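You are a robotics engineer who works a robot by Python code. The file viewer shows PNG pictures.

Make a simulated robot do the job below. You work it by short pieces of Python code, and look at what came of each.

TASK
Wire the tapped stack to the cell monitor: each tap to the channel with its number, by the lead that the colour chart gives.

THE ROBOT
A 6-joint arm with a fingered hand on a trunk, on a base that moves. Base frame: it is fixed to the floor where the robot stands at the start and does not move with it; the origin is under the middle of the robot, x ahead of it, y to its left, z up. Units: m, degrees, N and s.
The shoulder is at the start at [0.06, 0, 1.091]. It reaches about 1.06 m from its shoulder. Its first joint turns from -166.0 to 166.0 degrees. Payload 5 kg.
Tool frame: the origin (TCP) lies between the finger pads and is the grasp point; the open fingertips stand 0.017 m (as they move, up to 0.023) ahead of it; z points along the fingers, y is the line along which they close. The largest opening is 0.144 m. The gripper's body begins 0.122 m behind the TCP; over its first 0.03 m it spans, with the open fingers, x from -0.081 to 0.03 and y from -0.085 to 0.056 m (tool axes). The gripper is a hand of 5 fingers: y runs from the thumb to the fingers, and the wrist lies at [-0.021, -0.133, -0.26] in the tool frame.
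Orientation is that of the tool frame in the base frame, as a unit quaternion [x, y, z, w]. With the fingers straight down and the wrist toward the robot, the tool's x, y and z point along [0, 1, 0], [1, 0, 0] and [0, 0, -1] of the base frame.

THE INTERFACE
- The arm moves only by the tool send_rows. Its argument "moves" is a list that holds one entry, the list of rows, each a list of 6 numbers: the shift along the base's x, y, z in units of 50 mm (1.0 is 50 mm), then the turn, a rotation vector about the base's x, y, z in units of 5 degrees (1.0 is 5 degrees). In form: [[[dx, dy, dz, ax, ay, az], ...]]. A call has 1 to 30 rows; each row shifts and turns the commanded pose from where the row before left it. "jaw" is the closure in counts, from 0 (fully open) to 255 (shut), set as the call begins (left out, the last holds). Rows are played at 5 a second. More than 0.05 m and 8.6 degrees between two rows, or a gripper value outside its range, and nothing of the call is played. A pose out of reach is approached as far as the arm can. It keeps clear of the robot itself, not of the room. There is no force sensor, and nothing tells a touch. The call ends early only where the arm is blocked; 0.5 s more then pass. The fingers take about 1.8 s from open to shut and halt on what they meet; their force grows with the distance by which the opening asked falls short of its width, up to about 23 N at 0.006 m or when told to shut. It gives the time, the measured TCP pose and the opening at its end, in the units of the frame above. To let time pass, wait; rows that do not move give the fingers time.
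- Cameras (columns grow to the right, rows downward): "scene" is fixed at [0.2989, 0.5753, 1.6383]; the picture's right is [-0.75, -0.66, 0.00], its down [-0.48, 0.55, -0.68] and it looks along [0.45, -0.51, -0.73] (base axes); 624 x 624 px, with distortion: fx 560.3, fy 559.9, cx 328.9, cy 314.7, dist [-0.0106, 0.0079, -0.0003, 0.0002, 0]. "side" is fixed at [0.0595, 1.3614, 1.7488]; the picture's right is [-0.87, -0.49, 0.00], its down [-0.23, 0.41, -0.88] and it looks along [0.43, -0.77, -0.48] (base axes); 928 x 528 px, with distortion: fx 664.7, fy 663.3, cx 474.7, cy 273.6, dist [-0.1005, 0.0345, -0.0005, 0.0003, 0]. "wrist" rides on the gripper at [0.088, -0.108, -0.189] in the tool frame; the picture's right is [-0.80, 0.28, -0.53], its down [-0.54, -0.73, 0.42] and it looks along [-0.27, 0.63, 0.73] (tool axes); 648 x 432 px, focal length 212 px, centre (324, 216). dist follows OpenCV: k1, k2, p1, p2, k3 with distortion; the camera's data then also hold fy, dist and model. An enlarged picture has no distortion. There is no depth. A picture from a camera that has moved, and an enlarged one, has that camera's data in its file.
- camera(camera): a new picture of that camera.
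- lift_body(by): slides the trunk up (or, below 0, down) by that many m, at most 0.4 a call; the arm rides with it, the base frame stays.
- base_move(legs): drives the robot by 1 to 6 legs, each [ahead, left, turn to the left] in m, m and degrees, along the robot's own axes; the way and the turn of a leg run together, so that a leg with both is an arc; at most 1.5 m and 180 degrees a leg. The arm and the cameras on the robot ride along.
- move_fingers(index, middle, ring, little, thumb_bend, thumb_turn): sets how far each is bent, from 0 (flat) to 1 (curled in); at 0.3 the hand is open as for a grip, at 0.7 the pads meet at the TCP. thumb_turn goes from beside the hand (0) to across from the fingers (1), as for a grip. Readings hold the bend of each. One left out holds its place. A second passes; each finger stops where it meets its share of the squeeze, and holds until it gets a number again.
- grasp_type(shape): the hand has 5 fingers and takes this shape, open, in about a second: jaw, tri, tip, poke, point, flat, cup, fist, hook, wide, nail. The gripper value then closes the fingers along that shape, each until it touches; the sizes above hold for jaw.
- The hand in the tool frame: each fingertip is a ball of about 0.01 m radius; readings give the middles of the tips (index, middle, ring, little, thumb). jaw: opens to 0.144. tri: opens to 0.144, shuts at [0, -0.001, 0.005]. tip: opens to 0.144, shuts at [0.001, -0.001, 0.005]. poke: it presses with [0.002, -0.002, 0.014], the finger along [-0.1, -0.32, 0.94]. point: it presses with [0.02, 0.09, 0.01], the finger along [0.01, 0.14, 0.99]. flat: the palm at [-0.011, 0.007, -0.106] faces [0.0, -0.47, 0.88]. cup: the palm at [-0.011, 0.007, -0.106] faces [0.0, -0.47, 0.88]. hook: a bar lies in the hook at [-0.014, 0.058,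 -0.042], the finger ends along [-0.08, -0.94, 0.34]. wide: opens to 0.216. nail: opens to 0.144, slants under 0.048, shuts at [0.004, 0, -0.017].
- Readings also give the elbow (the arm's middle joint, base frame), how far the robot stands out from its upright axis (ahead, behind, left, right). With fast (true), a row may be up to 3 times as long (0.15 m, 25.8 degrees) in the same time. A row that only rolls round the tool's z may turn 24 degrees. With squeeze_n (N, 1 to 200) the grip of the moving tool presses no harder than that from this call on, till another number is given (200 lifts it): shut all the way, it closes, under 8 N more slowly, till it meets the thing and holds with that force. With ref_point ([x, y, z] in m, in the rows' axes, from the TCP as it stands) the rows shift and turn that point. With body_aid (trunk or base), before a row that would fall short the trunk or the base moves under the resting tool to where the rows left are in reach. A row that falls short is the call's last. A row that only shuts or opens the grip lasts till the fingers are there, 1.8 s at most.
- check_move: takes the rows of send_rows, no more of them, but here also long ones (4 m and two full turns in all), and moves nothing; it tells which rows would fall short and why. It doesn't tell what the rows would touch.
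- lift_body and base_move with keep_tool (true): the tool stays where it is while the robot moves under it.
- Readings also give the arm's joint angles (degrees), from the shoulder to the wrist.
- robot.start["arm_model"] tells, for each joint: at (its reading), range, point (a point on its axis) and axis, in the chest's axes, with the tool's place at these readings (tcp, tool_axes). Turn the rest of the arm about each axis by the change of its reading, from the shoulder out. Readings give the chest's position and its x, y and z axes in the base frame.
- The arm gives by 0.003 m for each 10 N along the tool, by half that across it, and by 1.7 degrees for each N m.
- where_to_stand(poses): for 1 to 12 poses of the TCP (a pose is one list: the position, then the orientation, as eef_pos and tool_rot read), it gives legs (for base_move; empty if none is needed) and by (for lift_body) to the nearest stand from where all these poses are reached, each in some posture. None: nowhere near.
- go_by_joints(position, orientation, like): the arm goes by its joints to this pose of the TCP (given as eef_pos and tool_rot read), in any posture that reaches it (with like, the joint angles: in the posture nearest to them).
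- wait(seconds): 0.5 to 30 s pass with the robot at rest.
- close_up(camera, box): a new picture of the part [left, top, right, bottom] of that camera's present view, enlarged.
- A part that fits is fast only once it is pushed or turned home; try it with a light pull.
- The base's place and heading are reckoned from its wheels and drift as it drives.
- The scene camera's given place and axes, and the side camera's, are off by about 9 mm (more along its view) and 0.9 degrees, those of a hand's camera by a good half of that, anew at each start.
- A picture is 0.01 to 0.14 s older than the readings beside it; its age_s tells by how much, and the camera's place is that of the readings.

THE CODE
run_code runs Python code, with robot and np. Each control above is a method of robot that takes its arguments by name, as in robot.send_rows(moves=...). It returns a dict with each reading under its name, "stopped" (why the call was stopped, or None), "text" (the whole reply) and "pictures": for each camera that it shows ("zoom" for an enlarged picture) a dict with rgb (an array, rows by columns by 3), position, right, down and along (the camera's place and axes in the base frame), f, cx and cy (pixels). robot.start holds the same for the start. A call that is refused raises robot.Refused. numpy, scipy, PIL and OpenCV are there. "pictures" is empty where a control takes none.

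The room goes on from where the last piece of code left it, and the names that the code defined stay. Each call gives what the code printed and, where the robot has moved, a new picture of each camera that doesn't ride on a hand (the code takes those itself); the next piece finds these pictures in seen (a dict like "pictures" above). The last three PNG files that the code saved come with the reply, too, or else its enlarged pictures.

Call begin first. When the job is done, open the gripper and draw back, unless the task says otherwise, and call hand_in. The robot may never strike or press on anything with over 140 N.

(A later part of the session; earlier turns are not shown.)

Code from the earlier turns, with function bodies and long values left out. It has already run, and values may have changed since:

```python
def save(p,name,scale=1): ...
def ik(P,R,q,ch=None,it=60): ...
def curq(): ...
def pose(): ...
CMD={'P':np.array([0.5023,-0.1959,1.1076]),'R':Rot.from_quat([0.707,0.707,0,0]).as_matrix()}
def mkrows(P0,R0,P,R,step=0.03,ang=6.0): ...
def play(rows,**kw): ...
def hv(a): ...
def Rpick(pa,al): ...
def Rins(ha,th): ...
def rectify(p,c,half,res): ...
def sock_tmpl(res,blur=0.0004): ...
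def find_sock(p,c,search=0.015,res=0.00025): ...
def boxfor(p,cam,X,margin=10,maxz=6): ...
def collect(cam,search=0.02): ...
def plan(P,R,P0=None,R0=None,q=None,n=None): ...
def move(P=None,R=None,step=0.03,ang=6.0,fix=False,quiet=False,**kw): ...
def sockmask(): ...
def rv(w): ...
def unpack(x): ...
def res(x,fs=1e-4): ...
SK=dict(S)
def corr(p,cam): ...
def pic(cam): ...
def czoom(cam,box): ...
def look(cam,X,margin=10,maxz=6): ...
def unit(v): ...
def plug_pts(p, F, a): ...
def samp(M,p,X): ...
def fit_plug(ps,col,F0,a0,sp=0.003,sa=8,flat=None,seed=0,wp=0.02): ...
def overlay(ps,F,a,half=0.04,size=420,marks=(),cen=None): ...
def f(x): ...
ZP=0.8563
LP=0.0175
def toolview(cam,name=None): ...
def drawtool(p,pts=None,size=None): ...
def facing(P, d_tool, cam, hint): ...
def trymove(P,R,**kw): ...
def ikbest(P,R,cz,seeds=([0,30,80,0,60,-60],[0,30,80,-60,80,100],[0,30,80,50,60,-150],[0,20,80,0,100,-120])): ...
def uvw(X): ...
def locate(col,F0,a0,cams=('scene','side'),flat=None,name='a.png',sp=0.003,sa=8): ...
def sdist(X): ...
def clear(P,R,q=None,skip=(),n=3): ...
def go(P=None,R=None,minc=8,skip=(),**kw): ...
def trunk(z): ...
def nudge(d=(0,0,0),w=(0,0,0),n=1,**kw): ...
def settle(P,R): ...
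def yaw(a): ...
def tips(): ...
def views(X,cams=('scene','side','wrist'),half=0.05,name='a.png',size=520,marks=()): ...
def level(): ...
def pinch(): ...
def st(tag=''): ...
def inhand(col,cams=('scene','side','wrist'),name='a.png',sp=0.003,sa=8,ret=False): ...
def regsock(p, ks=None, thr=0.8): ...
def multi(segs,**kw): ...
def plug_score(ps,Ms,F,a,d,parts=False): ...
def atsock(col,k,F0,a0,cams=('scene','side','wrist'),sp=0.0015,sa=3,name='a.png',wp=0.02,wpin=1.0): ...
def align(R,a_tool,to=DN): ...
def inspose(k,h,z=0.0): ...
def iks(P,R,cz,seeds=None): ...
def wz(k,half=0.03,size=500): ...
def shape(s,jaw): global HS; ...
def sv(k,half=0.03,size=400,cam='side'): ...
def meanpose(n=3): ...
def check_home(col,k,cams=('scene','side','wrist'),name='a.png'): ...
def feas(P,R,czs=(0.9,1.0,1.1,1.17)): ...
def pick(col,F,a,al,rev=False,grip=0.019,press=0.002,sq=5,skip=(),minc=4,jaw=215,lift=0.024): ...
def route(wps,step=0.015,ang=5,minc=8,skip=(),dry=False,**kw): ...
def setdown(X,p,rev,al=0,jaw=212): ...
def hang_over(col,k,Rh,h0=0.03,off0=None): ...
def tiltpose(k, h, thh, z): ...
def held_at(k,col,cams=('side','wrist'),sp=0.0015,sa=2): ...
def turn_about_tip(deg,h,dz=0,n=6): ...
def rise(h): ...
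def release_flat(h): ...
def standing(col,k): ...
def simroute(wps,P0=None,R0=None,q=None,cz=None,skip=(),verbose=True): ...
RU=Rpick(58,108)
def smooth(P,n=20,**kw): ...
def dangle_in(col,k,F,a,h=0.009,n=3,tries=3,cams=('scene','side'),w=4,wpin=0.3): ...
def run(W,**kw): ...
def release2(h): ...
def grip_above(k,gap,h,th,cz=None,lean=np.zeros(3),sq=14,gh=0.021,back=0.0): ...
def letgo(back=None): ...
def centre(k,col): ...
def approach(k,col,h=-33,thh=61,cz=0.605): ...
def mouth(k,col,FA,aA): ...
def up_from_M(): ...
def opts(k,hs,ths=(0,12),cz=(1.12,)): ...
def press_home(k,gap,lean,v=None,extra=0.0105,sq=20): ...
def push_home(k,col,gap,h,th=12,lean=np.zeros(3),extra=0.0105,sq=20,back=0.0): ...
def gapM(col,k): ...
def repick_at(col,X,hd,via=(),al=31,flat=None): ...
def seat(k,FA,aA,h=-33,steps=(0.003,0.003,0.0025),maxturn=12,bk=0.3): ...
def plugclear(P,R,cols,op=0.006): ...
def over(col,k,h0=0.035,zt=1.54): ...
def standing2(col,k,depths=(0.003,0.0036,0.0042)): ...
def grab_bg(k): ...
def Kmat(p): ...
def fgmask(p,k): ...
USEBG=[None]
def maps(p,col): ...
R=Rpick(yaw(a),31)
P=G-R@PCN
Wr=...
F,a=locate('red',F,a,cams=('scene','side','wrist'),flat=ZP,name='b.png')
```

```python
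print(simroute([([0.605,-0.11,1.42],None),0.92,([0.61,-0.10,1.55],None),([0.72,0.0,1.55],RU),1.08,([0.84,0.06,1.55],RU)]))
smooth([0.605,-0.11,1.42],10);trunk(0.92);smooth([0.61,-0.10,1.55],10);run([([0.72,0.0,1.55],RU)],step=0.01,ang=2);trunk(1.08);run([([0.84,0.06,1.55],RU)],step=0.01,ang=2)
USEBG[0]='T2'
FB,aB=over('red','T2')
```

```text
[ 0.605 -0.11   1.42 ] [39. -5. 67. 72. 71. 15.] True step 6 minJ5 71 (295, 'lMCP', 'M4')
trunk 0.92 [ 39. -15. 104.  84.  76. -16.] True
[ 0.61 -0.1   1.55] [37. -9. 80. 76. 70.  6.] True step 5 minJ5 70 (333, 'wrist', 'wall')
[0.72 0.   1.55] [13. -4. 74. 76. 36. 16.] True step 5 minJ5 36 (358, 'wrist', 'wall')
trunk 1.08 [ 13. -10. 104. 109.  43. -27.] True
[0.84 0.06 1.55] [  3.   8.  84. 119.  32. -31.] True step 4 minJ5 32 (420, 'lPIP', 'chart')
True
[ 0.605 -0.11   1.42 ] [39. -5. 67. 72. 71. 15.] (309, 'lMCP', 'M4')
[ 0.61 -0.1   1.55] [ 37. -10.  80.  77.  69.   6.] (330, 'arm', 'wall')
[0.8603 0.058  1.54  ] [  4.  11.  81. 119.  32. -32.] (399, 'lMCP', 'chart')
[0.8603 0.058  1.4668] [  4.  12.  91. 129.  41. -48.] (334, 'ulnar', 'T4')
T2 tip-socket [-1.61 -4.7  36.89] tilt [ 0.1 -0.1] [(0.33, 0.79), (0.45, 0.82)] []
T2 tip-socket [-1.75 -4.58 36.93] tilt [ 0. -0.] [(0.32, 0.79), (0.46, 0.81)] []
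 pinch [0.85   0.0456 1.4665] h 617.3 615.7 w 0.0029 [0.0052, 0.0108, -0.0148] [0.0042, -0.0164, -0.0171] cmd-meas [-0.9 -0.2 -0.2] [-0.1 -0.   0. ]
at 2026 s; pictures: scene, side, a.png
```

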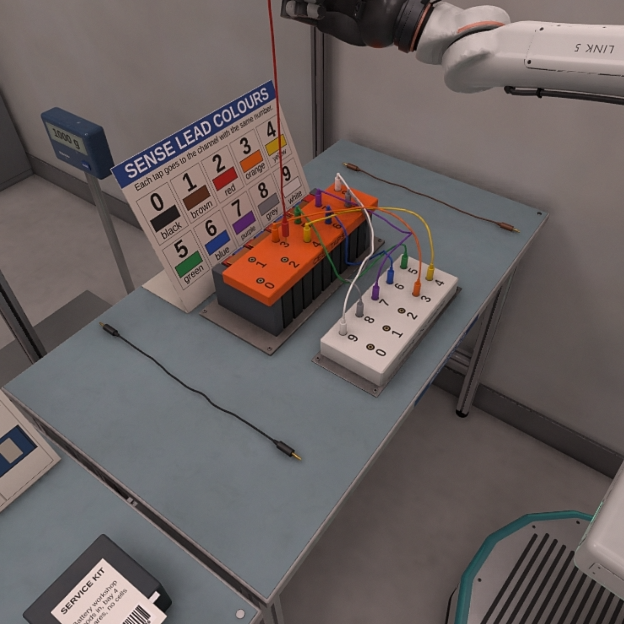

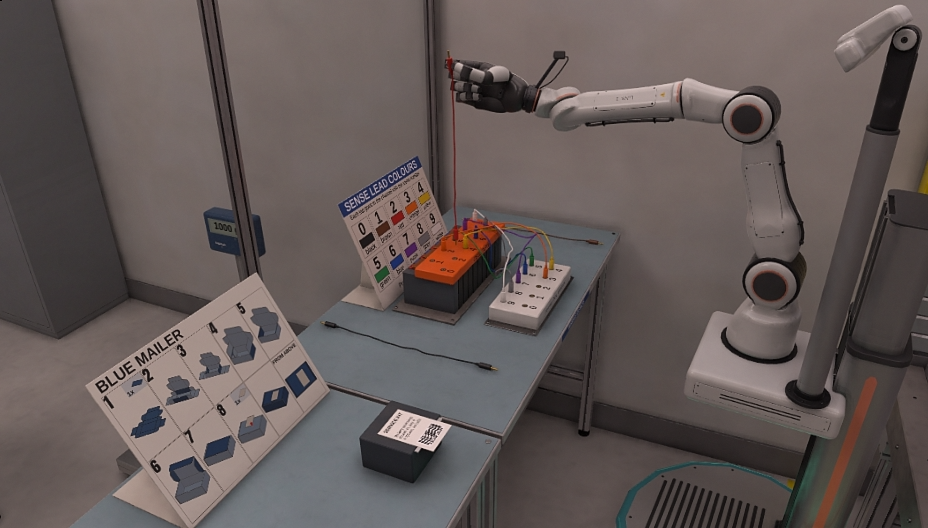

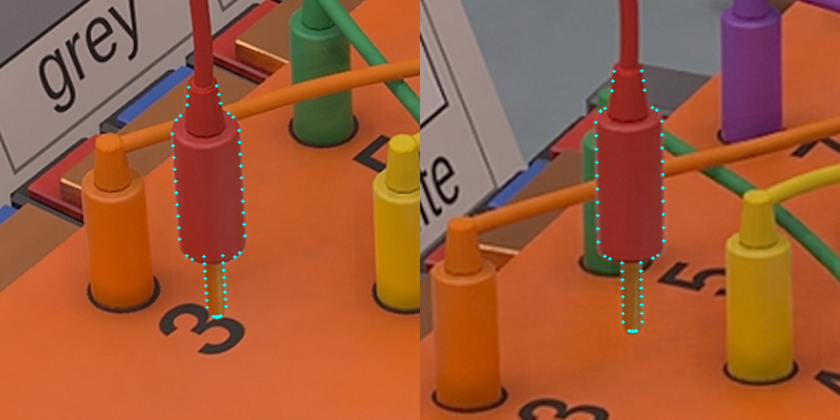

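```python
USEBG[0]=None
inhand('red',cams=('side','wrist'),name='b.png');st()
USEBG[0]='T2'
```

```text
inhand F [18.7 -0.4 -1.4] theta 61.5 side -2.3 grip at -19.1 off [ 2.8 -3.1 -5.4] w 0.0029 [(0.87, 0.54), (0.97, 0.72)]
 pinch [0.85   0.0456 1.4665] h 617.3 615.7 w 0.0029 [0.0052, 0.0108, -0.0148] [0.0042, -0.0164, -0.0171] cmd-meas [-0.9 -0.2 -0.2] [-0.1 -0.   0. ]
at 2026 s; pictures: b.png
```

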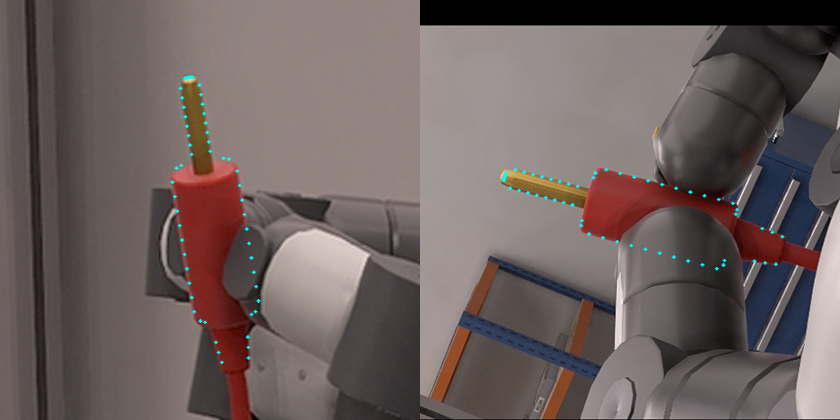

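```python
FB,aB=dangle_in('red','T2',FB,aB,tries=2,wpin=0.5,w=3);st()
```

```text
T2 tip-socket [0.43 1.46 7.93] tilt [-0.1  0. ] [(0.5, 0.68), (0.55, 0.73)] []
T2 tip-socket [-0.2  -0.49 10.21] tilt [-0.1  0.1] [(0.7, 0.7), (0.64, 0.73)] []
T2 tip-socket [-0.67 -0.38  9.21] tilt [-0.2  0.1] [(0.7, 0.67), (0.68, 0.73)] []
T2 tip-socket [-0.7   0.77 -3.62] tilt [-5.3 -0.5] [(0.23, 0.68), (0.57, 0.64)] []
IN [-0.0076 -0.0125 -0.4528]
 pinch [0.8495 0.0485 1.4204] h 571.2 569.6 w 0.0029 [0.0052, 0.0108, -0.0148] [0.0043, -0.0158, -0.0174] cmd-meas [ 1.4  0.1 -1.6] [-0.2 -0.1  0. ]
at 2049 s; pictures: scene, side, a.png
```

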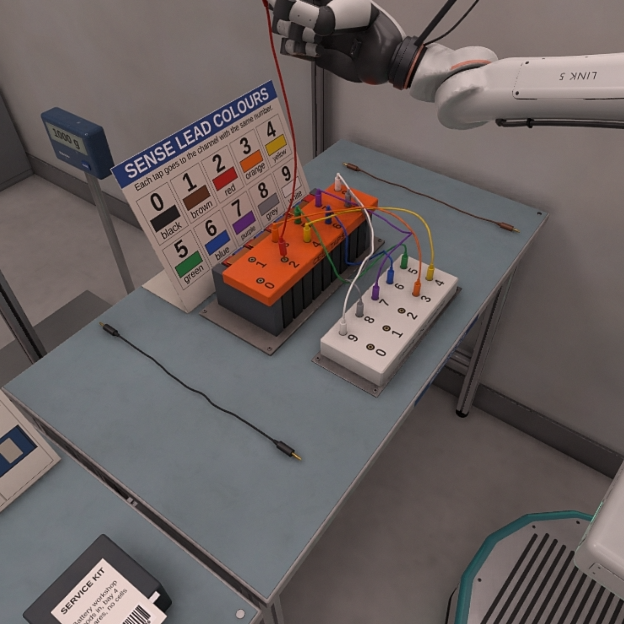

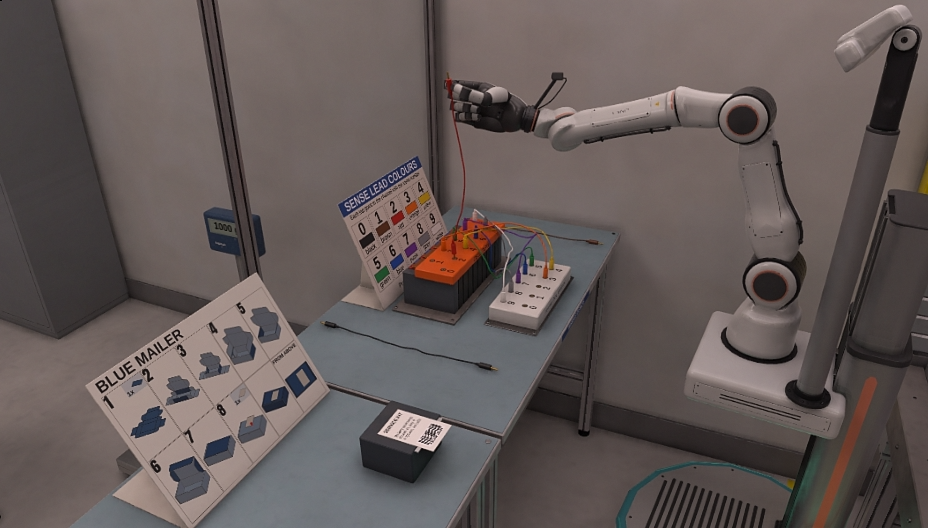

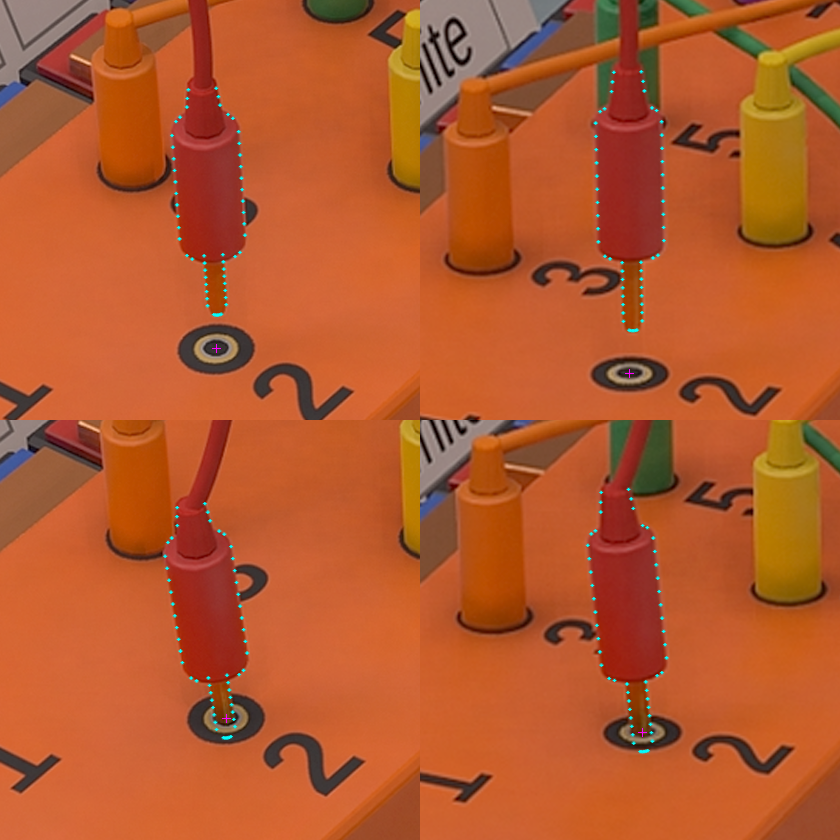

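```python
USEBG[0]=None
W=[([0.85,0.05,1.36],Rpick(58,102)),([0.835,0.04,1.28],Rpick(60,75)),([0.80,0.02,1.20],Rpick(90,25)),([0.755,0.0,1.15],Rins(-45,15)),0.91,([0.72,-0.015,1.08],Rins(-38,38)),0.74,([0.67,-0.035,1.0],Rins(-35,50)),0.66]
run(W);st();r=inhand('red',cams=('side','wrist'))
print(clear(*inspose('M2',-33,-0.008)),clear(*tiltpose('M2',-33,60,0.0)))
```

```text
pinch [ 0.6571 -0.0272  1.008 ] h 156.5 159.4 w 0.0034 [0.0049, 0.011, -0.0147] [0.0039, -0.0157, -0.018] cmd-meas [0. 0. 0.] [0. 0. 0.]
inhand F [18.7 -3.7  0.2] theta 65.6 side -1.9 grip at -19.9 off [ 3.8  0.7 -8.4] w 0.0034 [(1.0, 0.28), (1.07, 0.55)]
[(17, 'tIP', 'monitor'), (19, 'itip', 'monitor'), (20, 'ttip', 'monitor')] [(23, 'tIP', 'M3'), (26, 'tIP', 'monitor'), (28, 'itip', 'monitor')]
at 2069 s; pictures: scene, side, a.png
```

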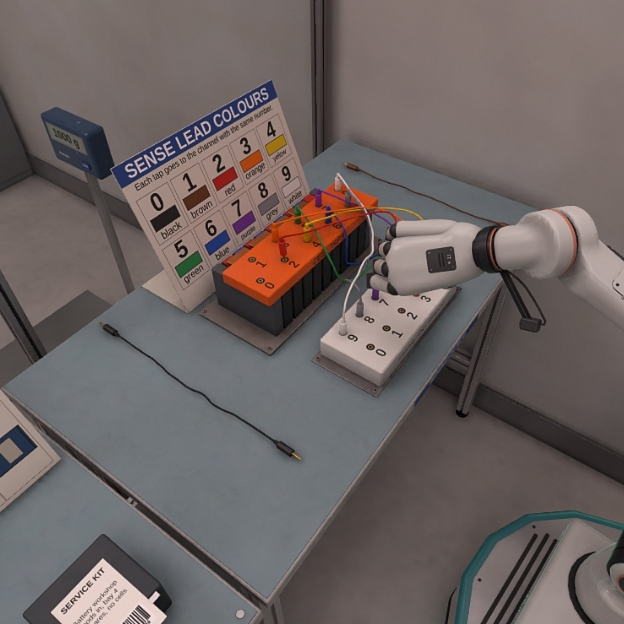

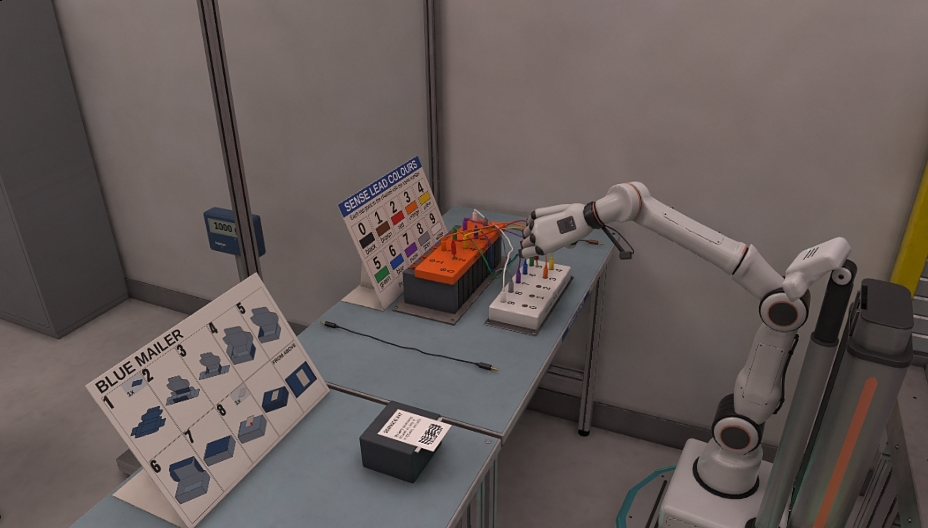

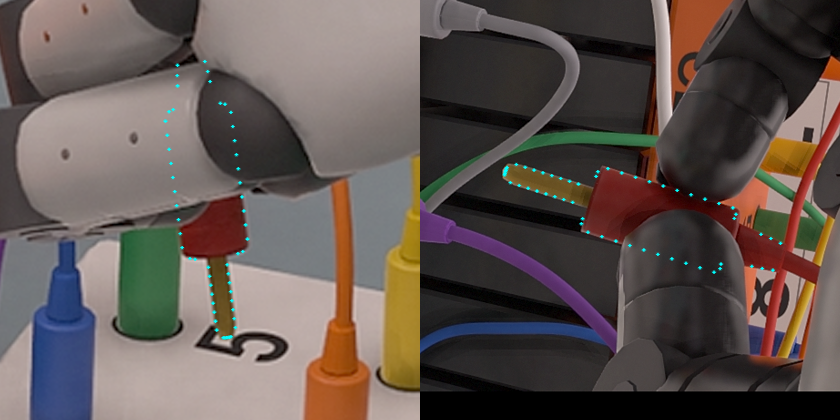

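```python
FA,aA=approach('M2','red',thh=60)
d=FA+LP*aA-SK['M2']
if np.linalg.norm(d[:2])<0.0015: FA,aA=mouth('M2','red',FA,aA)
st()
```

```text
M2 tip-socket [-2.21  0.39  7.09] tilt [-4.4  2.9] [(0.61, 0.04), (1.14, 0.43)] [[('M2', 0.92)]]
kin [-2.59 -0.56  6.24]
M2 tip-socket [1.05 0.59 2.46] tilt [-4.9  2.8] [(0.51, 0.03), (1.14, 0.37)] [[('M2', 0.93)]]
kin [1.81 0.64 1.64]
 pinch [ 0.658  -0.0515  0.9355] h 84.4 86.5 w 0.0039 [0.0049, 0.011, -0.0147] [0.0028, -0.0164, -0.0173] cmd-meas [ 0.3 -1.   0.2] [-0.1  0.3 -0.3]
M2 tip-socket [-0.21 -0.25 -1.41] tilt [-4.3  3.1] [(0.35, 0.04), (1.01, 0.46)] [[('M2', 0.88)]]
kin [-0.46 -1.07 -2.56]
 pinch [ 0.6557 -0.0533  0.9313] h 80.3 82.3 w 0.0039 [0.0049, 0.011, -0.0147] [0.0028, -0.0164, -0.0173] cmd-meas [1.7 0.3 0.2] [-0.2  0.4 -0.2]
at 2077 s; pictures: scene, side, a.png
```

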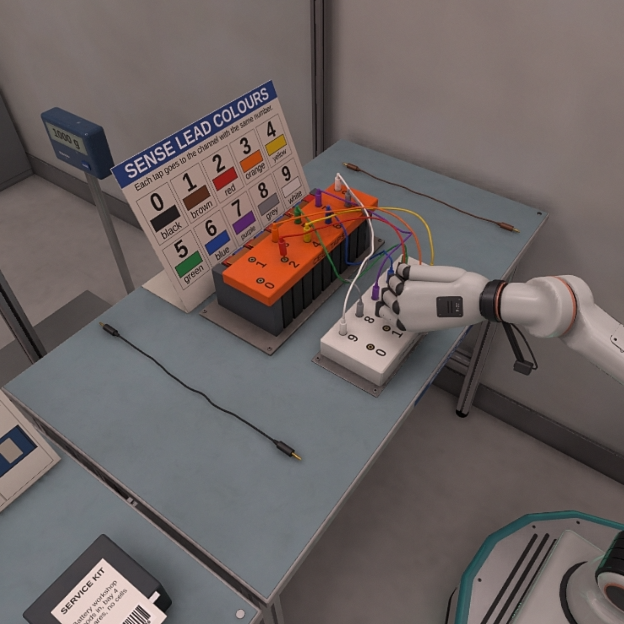

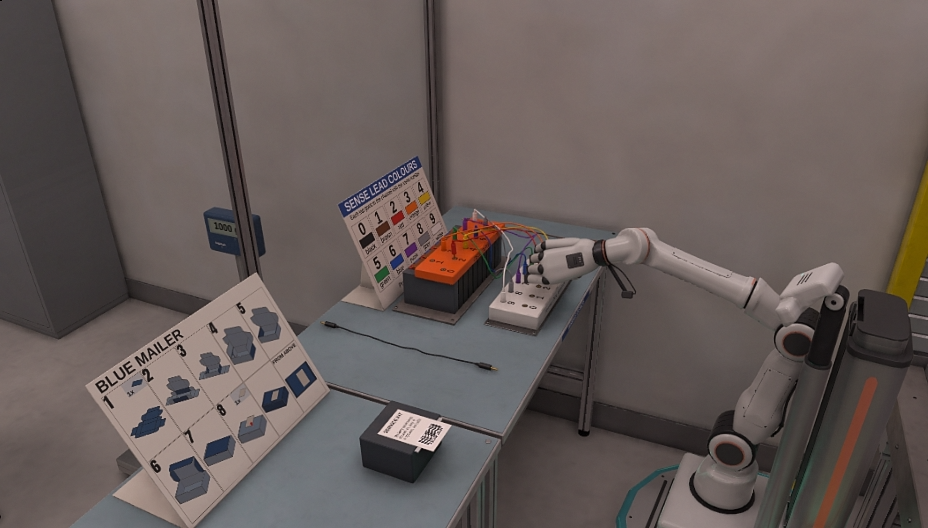

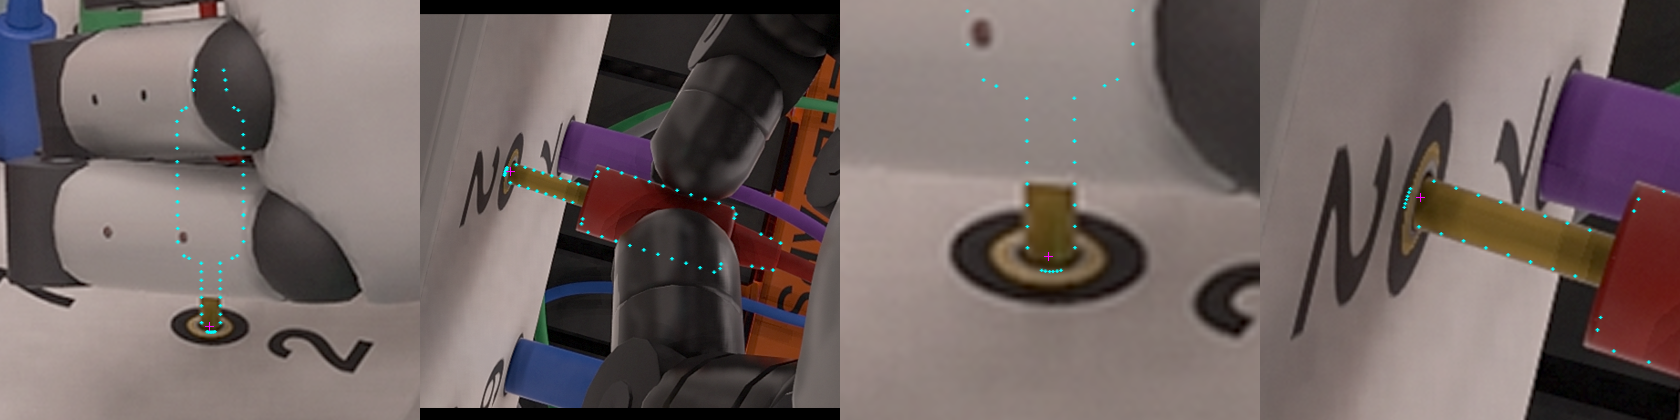

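```python
seat('M2',FA,aA,steps=(0.003,0.003),bk=0.15)
```

```text
pinch [ 0.6539 -0.0508  0.9269] h 75.6 78.2 w 0.0039 [0.0049, 0.011, -0.0147] [0.0024, -0.0155, -0.0176] cmd-meas [0.8 0.4 0.4] [ 0.  0. -0.]
 pinch [ 0.6529 -0.0507  0.925 ] h 73.7 76.3 w 0.0036 [0.0049, 0.011, -0.0147] [0.0024, -0.0155, -0.0176] cmd-meas [ 1.4  0.5 -0.7] [-0.1  0.1 -0.3]
[(16, 'tIP', 'monitor'), (18, 'itip', 'monitor'), (20, 'ttip', 'monitor')]
at 2080 s; pictures: scene, side, b.png
```

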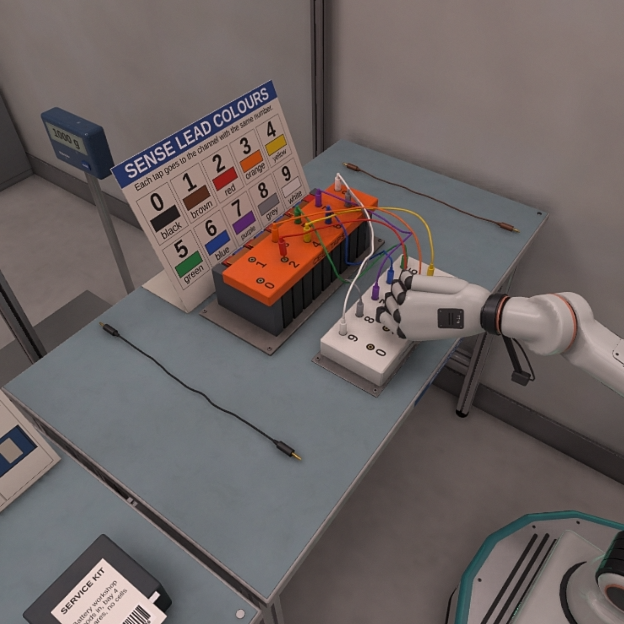

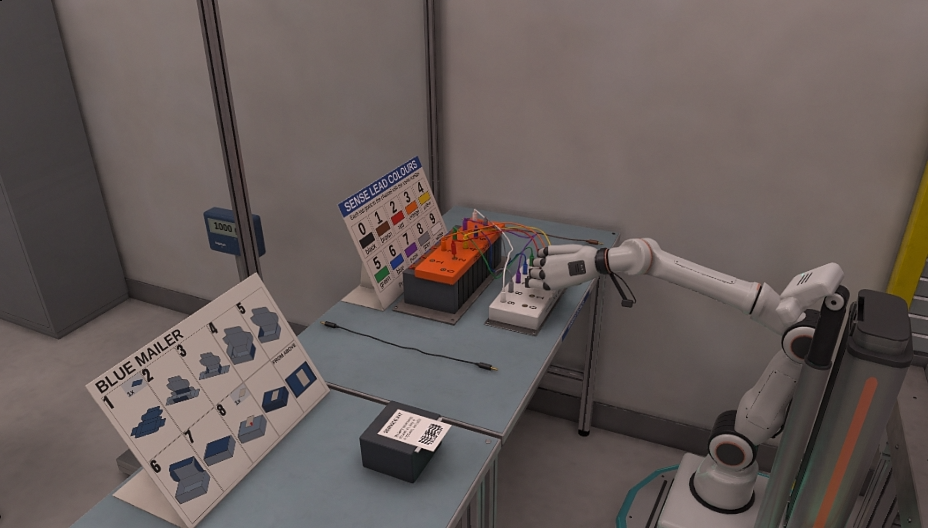

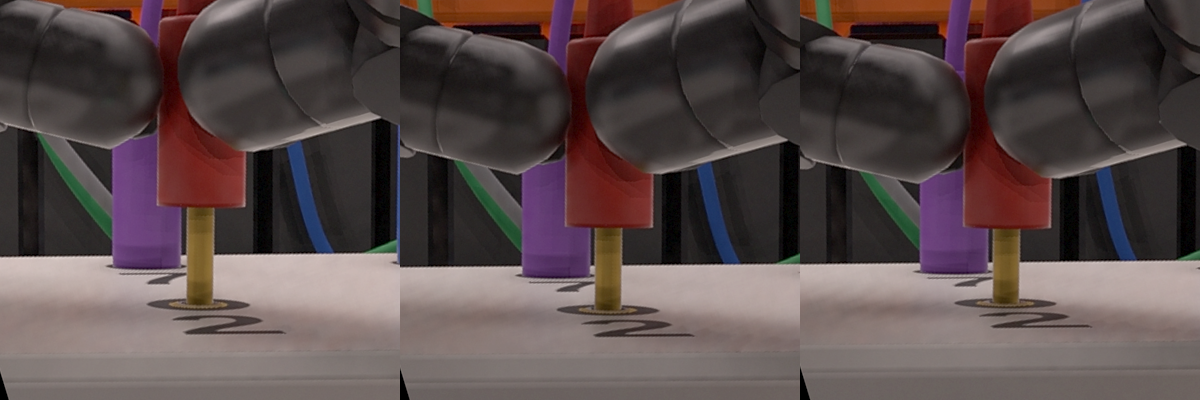

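```python
def deepen(k,h=-33,steps=(0.003,0.003,0.002)):
    nudge([0,0,0.0005]);nudge(n=2,jaw=225);P=pinch();e=SK[k]-P
    nudge([e[0]*0.85,e[1]*0.85,0.926-P[2]],n=4);ims=[wz(k,size=400)];st()
    nudge(n=4,jaw=255,squeeze_n=10)
    for s in steps:
        nudge([0,0,-s]-0.1*s*hv(h),n=3);ims.append(wz(k,size=400));st()
    print(clear(*pose()));save(np.hstack(ims),'b.png')
deepen('M2')
```

```text
pinch [ 0.659  -0.0531  0.9269] h 76.8 77.0 w 0.0177 [0.0042, 0.0188, -0.0154] [0.0038, -0.0201, -0.018] cmd-meas [ 1.   0.2 -0.9] [-0.1 -0.1 -0.1]
 pinch [ 0.6575 -0.0518  0.9247] h 73.8 75.6 w 0.0076 [0.0053, 0.0131, -0.0163] [0.0033, -0.0148, -0.0186] cmd-meas [ 1.4 -0.8 -1.7] [-0.1  0.1 -0.2]
 pinch [ 0.6579 -0.0529  0.9206] h 69.7 71.5 w 0.0076 [0.0053, 0.0131, -0.0163] [0.0033, -0.0148, -0.0186] cmd-meas [ 0.8  0.5 -0.6] [-0.1  0.1 -0.2]
 pinch [ 0.6572 -0.0534  0.9192] h 68.3 70.1 w 0.0076 [0.0053, 0.0131, -0.0163] [0.0033, -0.0148, -0.0186] cmd-meas [ 1.3  1.1 -1.2] [-0.1  0.1 -0.2]
[(11, 'tIP', 'monitor'), (13, 'itip', 'monitor'), (14, 'ttip', 'monitor')]
at 2088 s; pictures: scene, side, b.png
```

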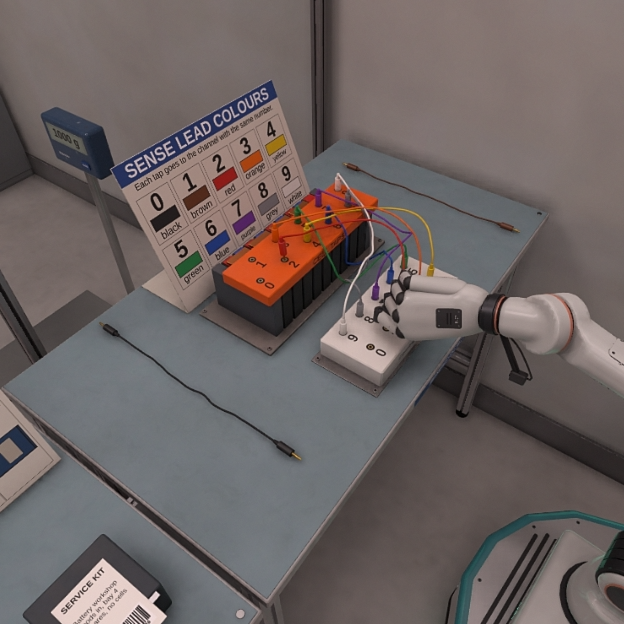

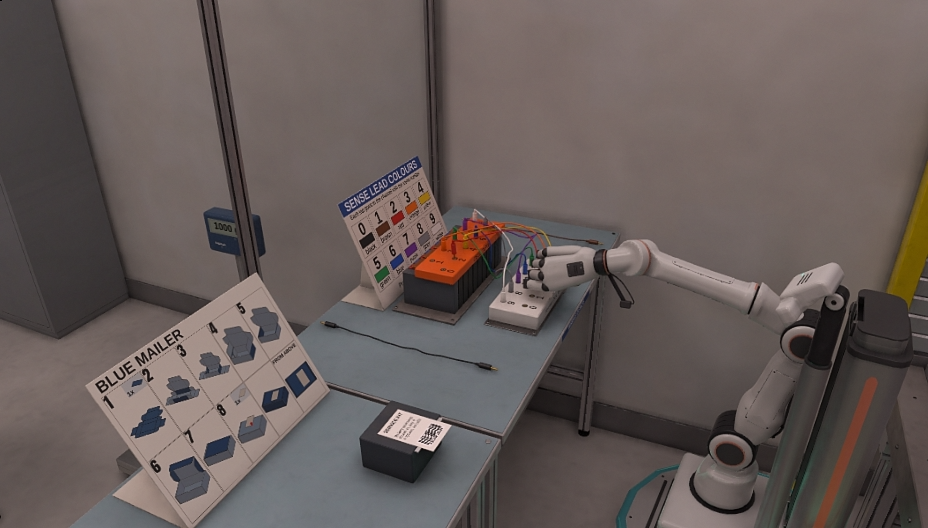

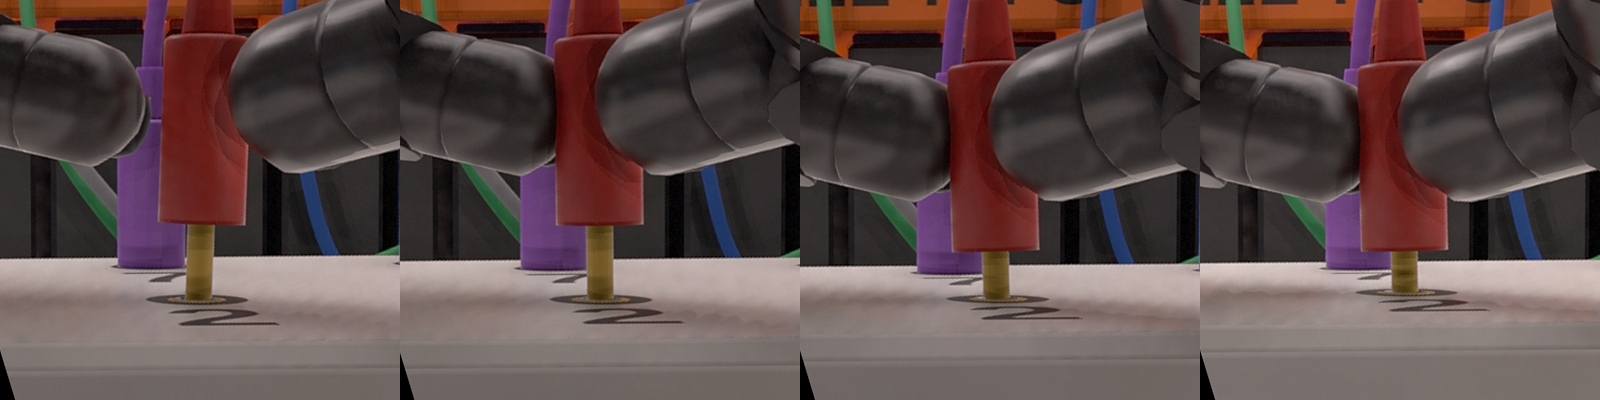

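```python
release2(-33);up_from_M()
T=SK['T2'];run([1.05,([T[0]-0.06,T[1]+0.03,1.2],Rins(-45,15)),1.12])
USEBG[0]='T2'
gap,lean=standing('red','T2');print(gap,lean);opts('T2',(-75,-90,-105,-120),(10,18))
```

```text
T2 tip-socket [-0.31  0.19 -3.68] tilt [-4.5 -1.8] [(0.19, 0.64), (0.45, 0.63), (0.21, 0.5)] [[('T1', 0.99), ('T2', 0.88)]]
gap 13.8 lean [2.7382 1.4158 0.    ]
0.013760534827989335 [0.0014 0.0007 0.    ]
-75 10 [(29, 'rPIP', 'T3'), (30, 'mPIP', 'T3'), (31, 'itip', 'T3')] (1.12, [-7, 35, 79, -16, 34, -14])
-75 18 [(31, 'itip', 'T3'), (35, 'rPIP', 'T3'), (35, 'iDIP', 'T3')] (1.12, [-11, 34, 80, -34, 34, -1])
-90 10 [(24, 'mPIP', 'T3'), (26, 'iDIP', 'T3'), (27, 'itip', 'T3')] (1.12, [-10, 36, 77, -36, 40, 14])
-90 18 [(27, 'itip', 'T3'), (28, 'iDIP', 'T3'), (28, 'mPIP', 'T3')] (1.12, [-14, 37, 75, -49, 46, 20])
-105 10 [(20, 'iDIP', 'T3'), (21, 'mPIP', 'T3'), (25, 'itip', 'T3')] (1.12, [-13, 39, 72, -49, 52, 32])
-105 18 [(21, 'iDIP', 'T3'), (23, 'mPIP', 'T3'), (25, 'itip', 'T3')] (1.12, [-16, 43, 66, -58, 61, 29])
-120 10 [(16, 'iDIP', 'T3'), (19, 'iPIP', 'T3'), (22, 'mPIP', 'T3')] (1.12, [-15, 44, 64, -57, 67, 41])
-120 18 [(16, 'iDIP', 'T3'), (20, 'iPIP', 'T3'), (21, 'mPIP', 'T3')] (1.12, [-17, 50, 54, -64, 79, 33])
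at 2115 s; pictures: scene, side, 2732_zoom.png, 2733_zoom.png, 2735_zoom.png
```

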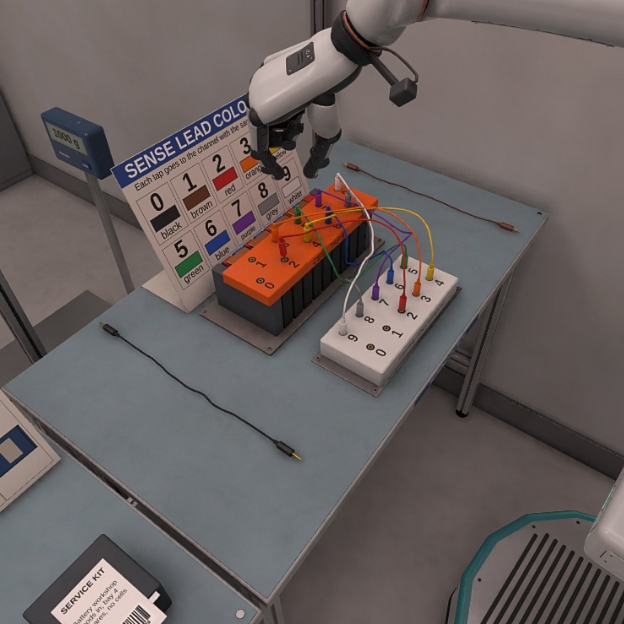

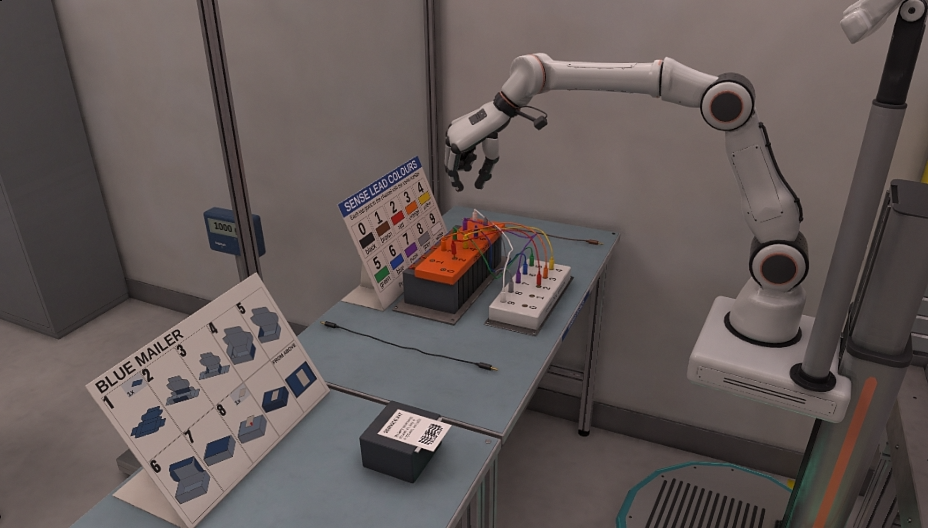

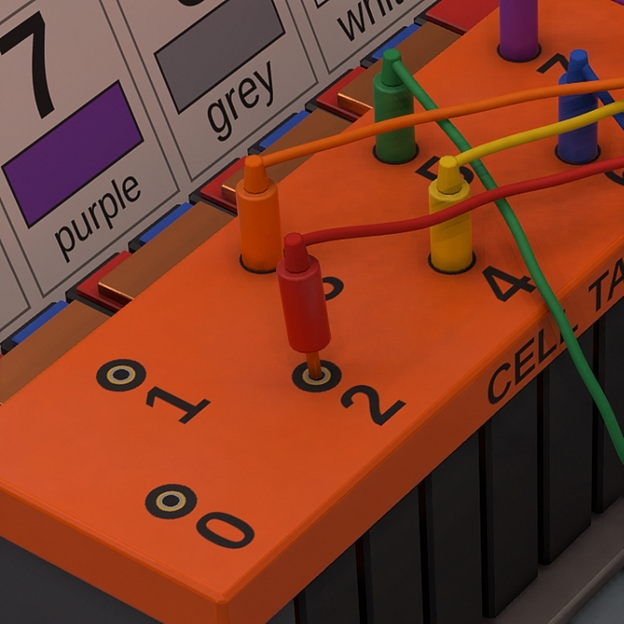

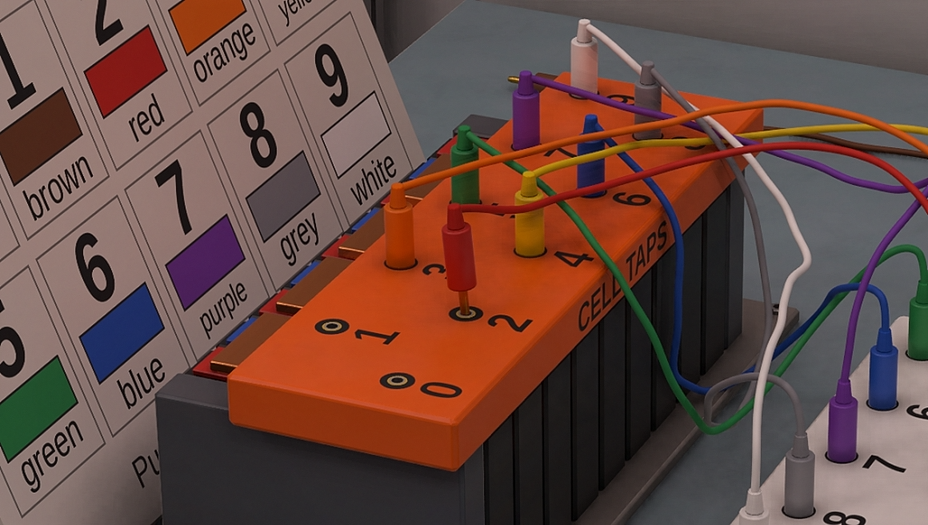

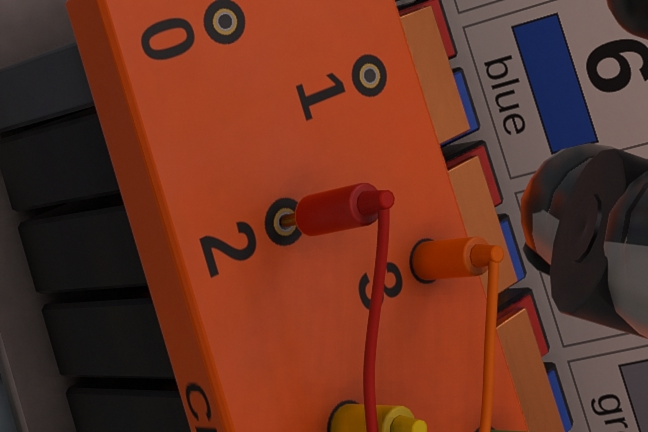

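```python
push_home('T2','red',gap,-92,12,lean)
```

```text
open pinch [0.8568 0.0503 1.014 ] h 163.0 165.1 w 0.0262 [0.0007, 0.0234, 0.0053] [0.0003, -0.0251, 0.0032] cmd-meas [-0.3  0.9 -1.4] [ 0.  0. -0.]
closed pinch [0.8555 0.0501 1.0122] h 161.2 163.1 w 0.0091 [0.0034, 0.0122, 0.005] [0.0003, -0.016, 0.0037] cmd-meas [0.  2.5 0.1] [-0.1  0.1 -0.1]
 pinch [0.8554 0.0514 1.0091] h 158.4 159.9 w 0.0092 [0.0034, 0.0122, 0.005] [-0.0007, -0.016, 0.0042] cmd-meas [-1.2 -0.1 -4.8] [-0.1  0.3  0. ]
 pinch [0.8546 0.0497 1.0033] h 152.9 153.7 w 0.0084 [0.0018, 0.011, 0.0049] [-0.0005, -0.0159, 0.0042] cmd-meas [ -0.9   1.  -11.3] [-0.2  0.6 -0. ]
 pinch [0.8551 0.0484 1.0022] h 151.0 153.4 w 0.0082 [0.0018, 0.011, 0.0049] [-0.0035, -0.0162, 0.0032] cmd-meas [ -1.6   0.9 -13.4] [-0.2  0.6 -0. ]
pinch went down 10.0 of 13.8
at 2127 s; pictures: scene, side, a.png
```

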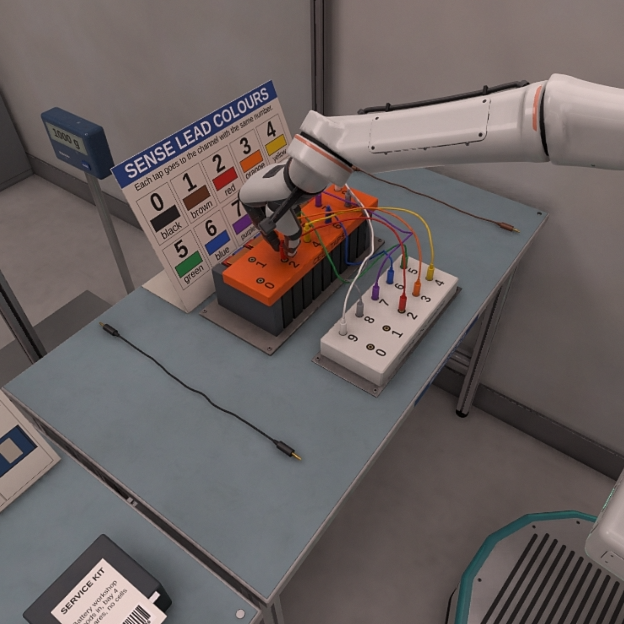

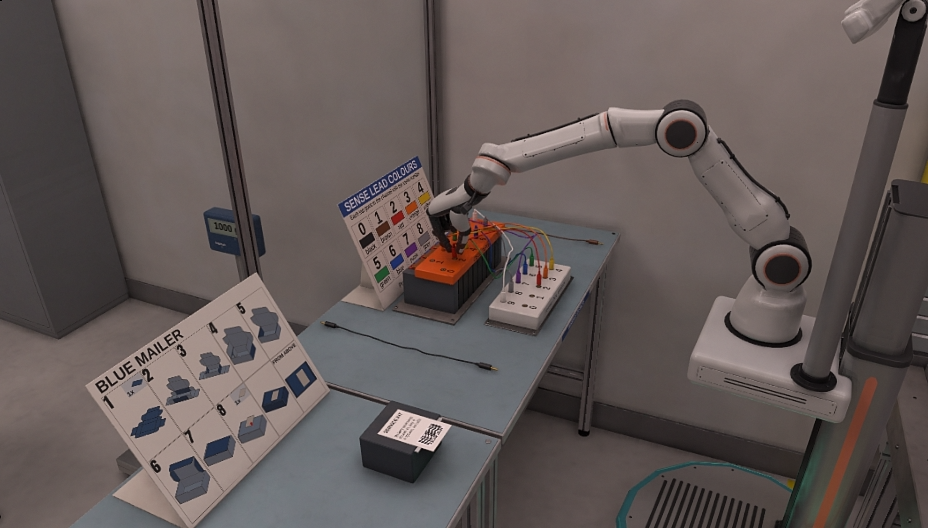

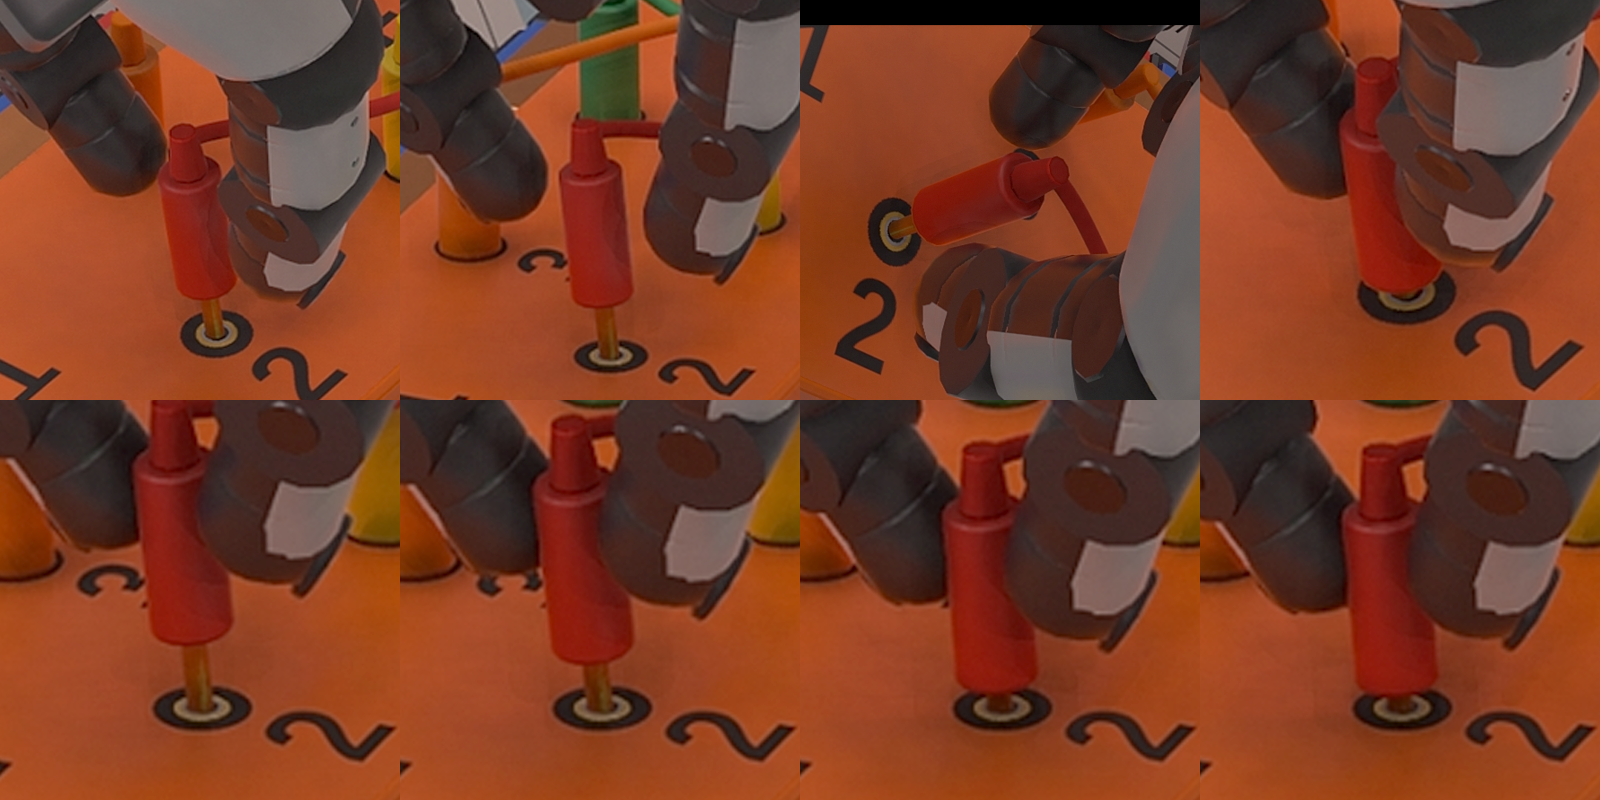

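```python
d=pose()[0][2]-CMD['P'][2];nudge([0,0,float(np.clip(d,0.004,0.012))],n=3);nudge(n=1,jaw=255,squeeze_n=3);nudge([0,0,0.002],n=2);nudge(n=2,jaw=210,squeeze_n=200);st()
save(views(SK['T2']+[0,0,0.018],name=None,half=0.035,size=400),'b.png')
```

```text
 pinch [0.8554 0.0499 1.003 ] h 152.0 154.0 w 0.0264 [0.001, 0.0235, 0.0058] [-0.0002, -0.0254, 0.0039] cmd-meas [-0.3  0.4 -1.2] [-0.1  0.1  0. ]
at 2131 s; pictures: scene, side, b.png
```

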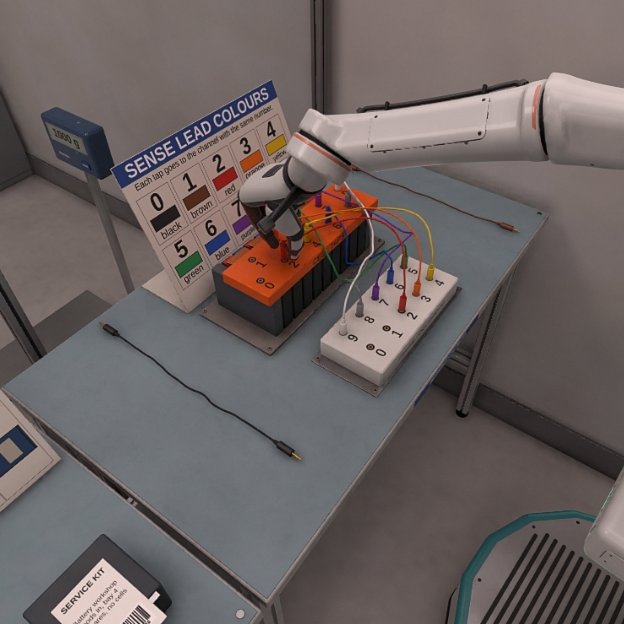

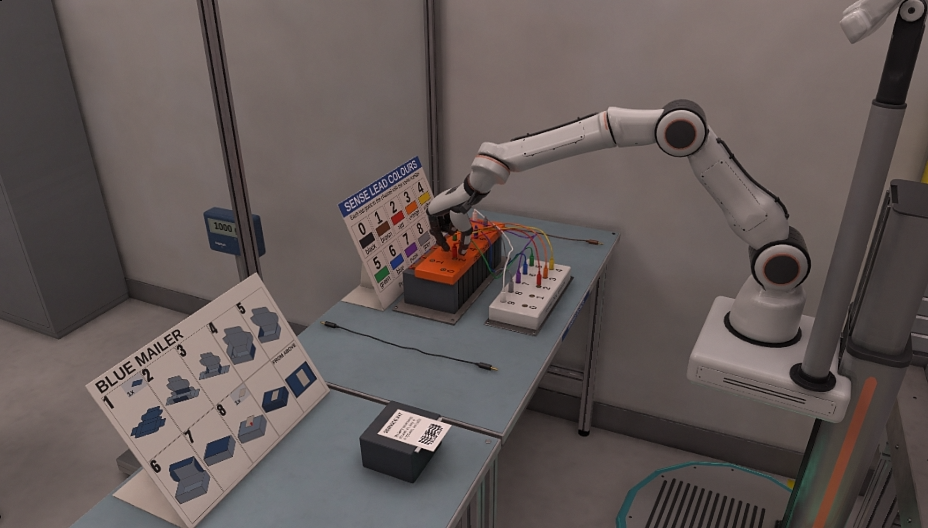

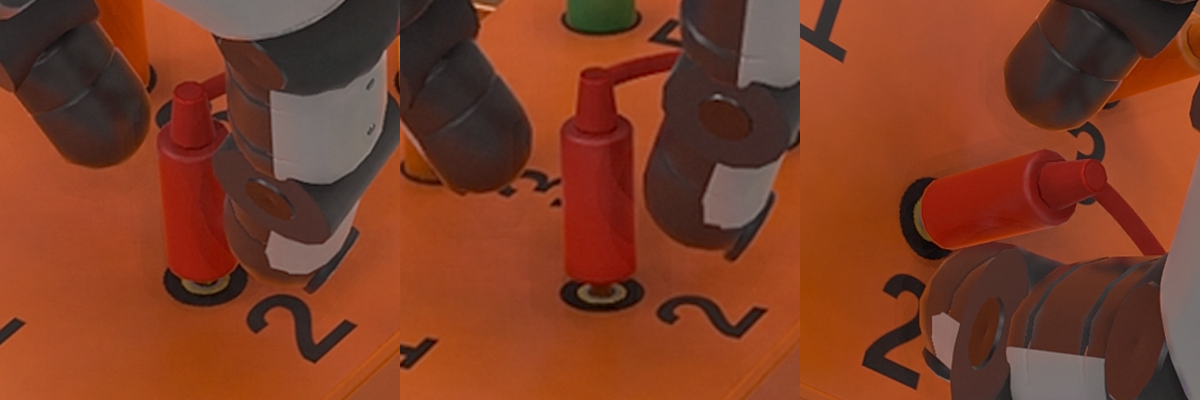

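```python
nudge([-0.0018,-0.0006,0.0],n=2);nudge(n=2,jaw=255,squeeze_n=20);st('closed')
press_home('T2',0.005,np.zeros(3),extra=0.0115)
```

```text
closed pinch [0.8534 0.0483 1.0018] h 151.2 152.5 w 0.0079 [0.0012, 0.0123, 0.0053] [0.0002, -0.0157, 0.0041] cmd-meas [-0.8  1.8  0. ] [-0.1  0.3  0. ]
 pinch [0.8528 0.0489 0.9964] h 144.9 147.8 w 0.0064 [0.0063, 0.0108, 0.006] [0.0002, -0.0157, 0.0041] cmd-meas [-0.8  3.6 -7.9] [-0.1  0.6  0.1]
 pinch [0.8531 0.0495 0.9958] h 144.4 147.1 w 0.007 [0.0063, 0.0108, 0.006] [0.0013, -0.0158, 0.004] cmd-meas [ -1.1   3.6 -11.4] [-0.1  0.6  0.1]
pinch went down 6.1 of 5.0
at 2137 s; pictures: scene, side, a.png
```

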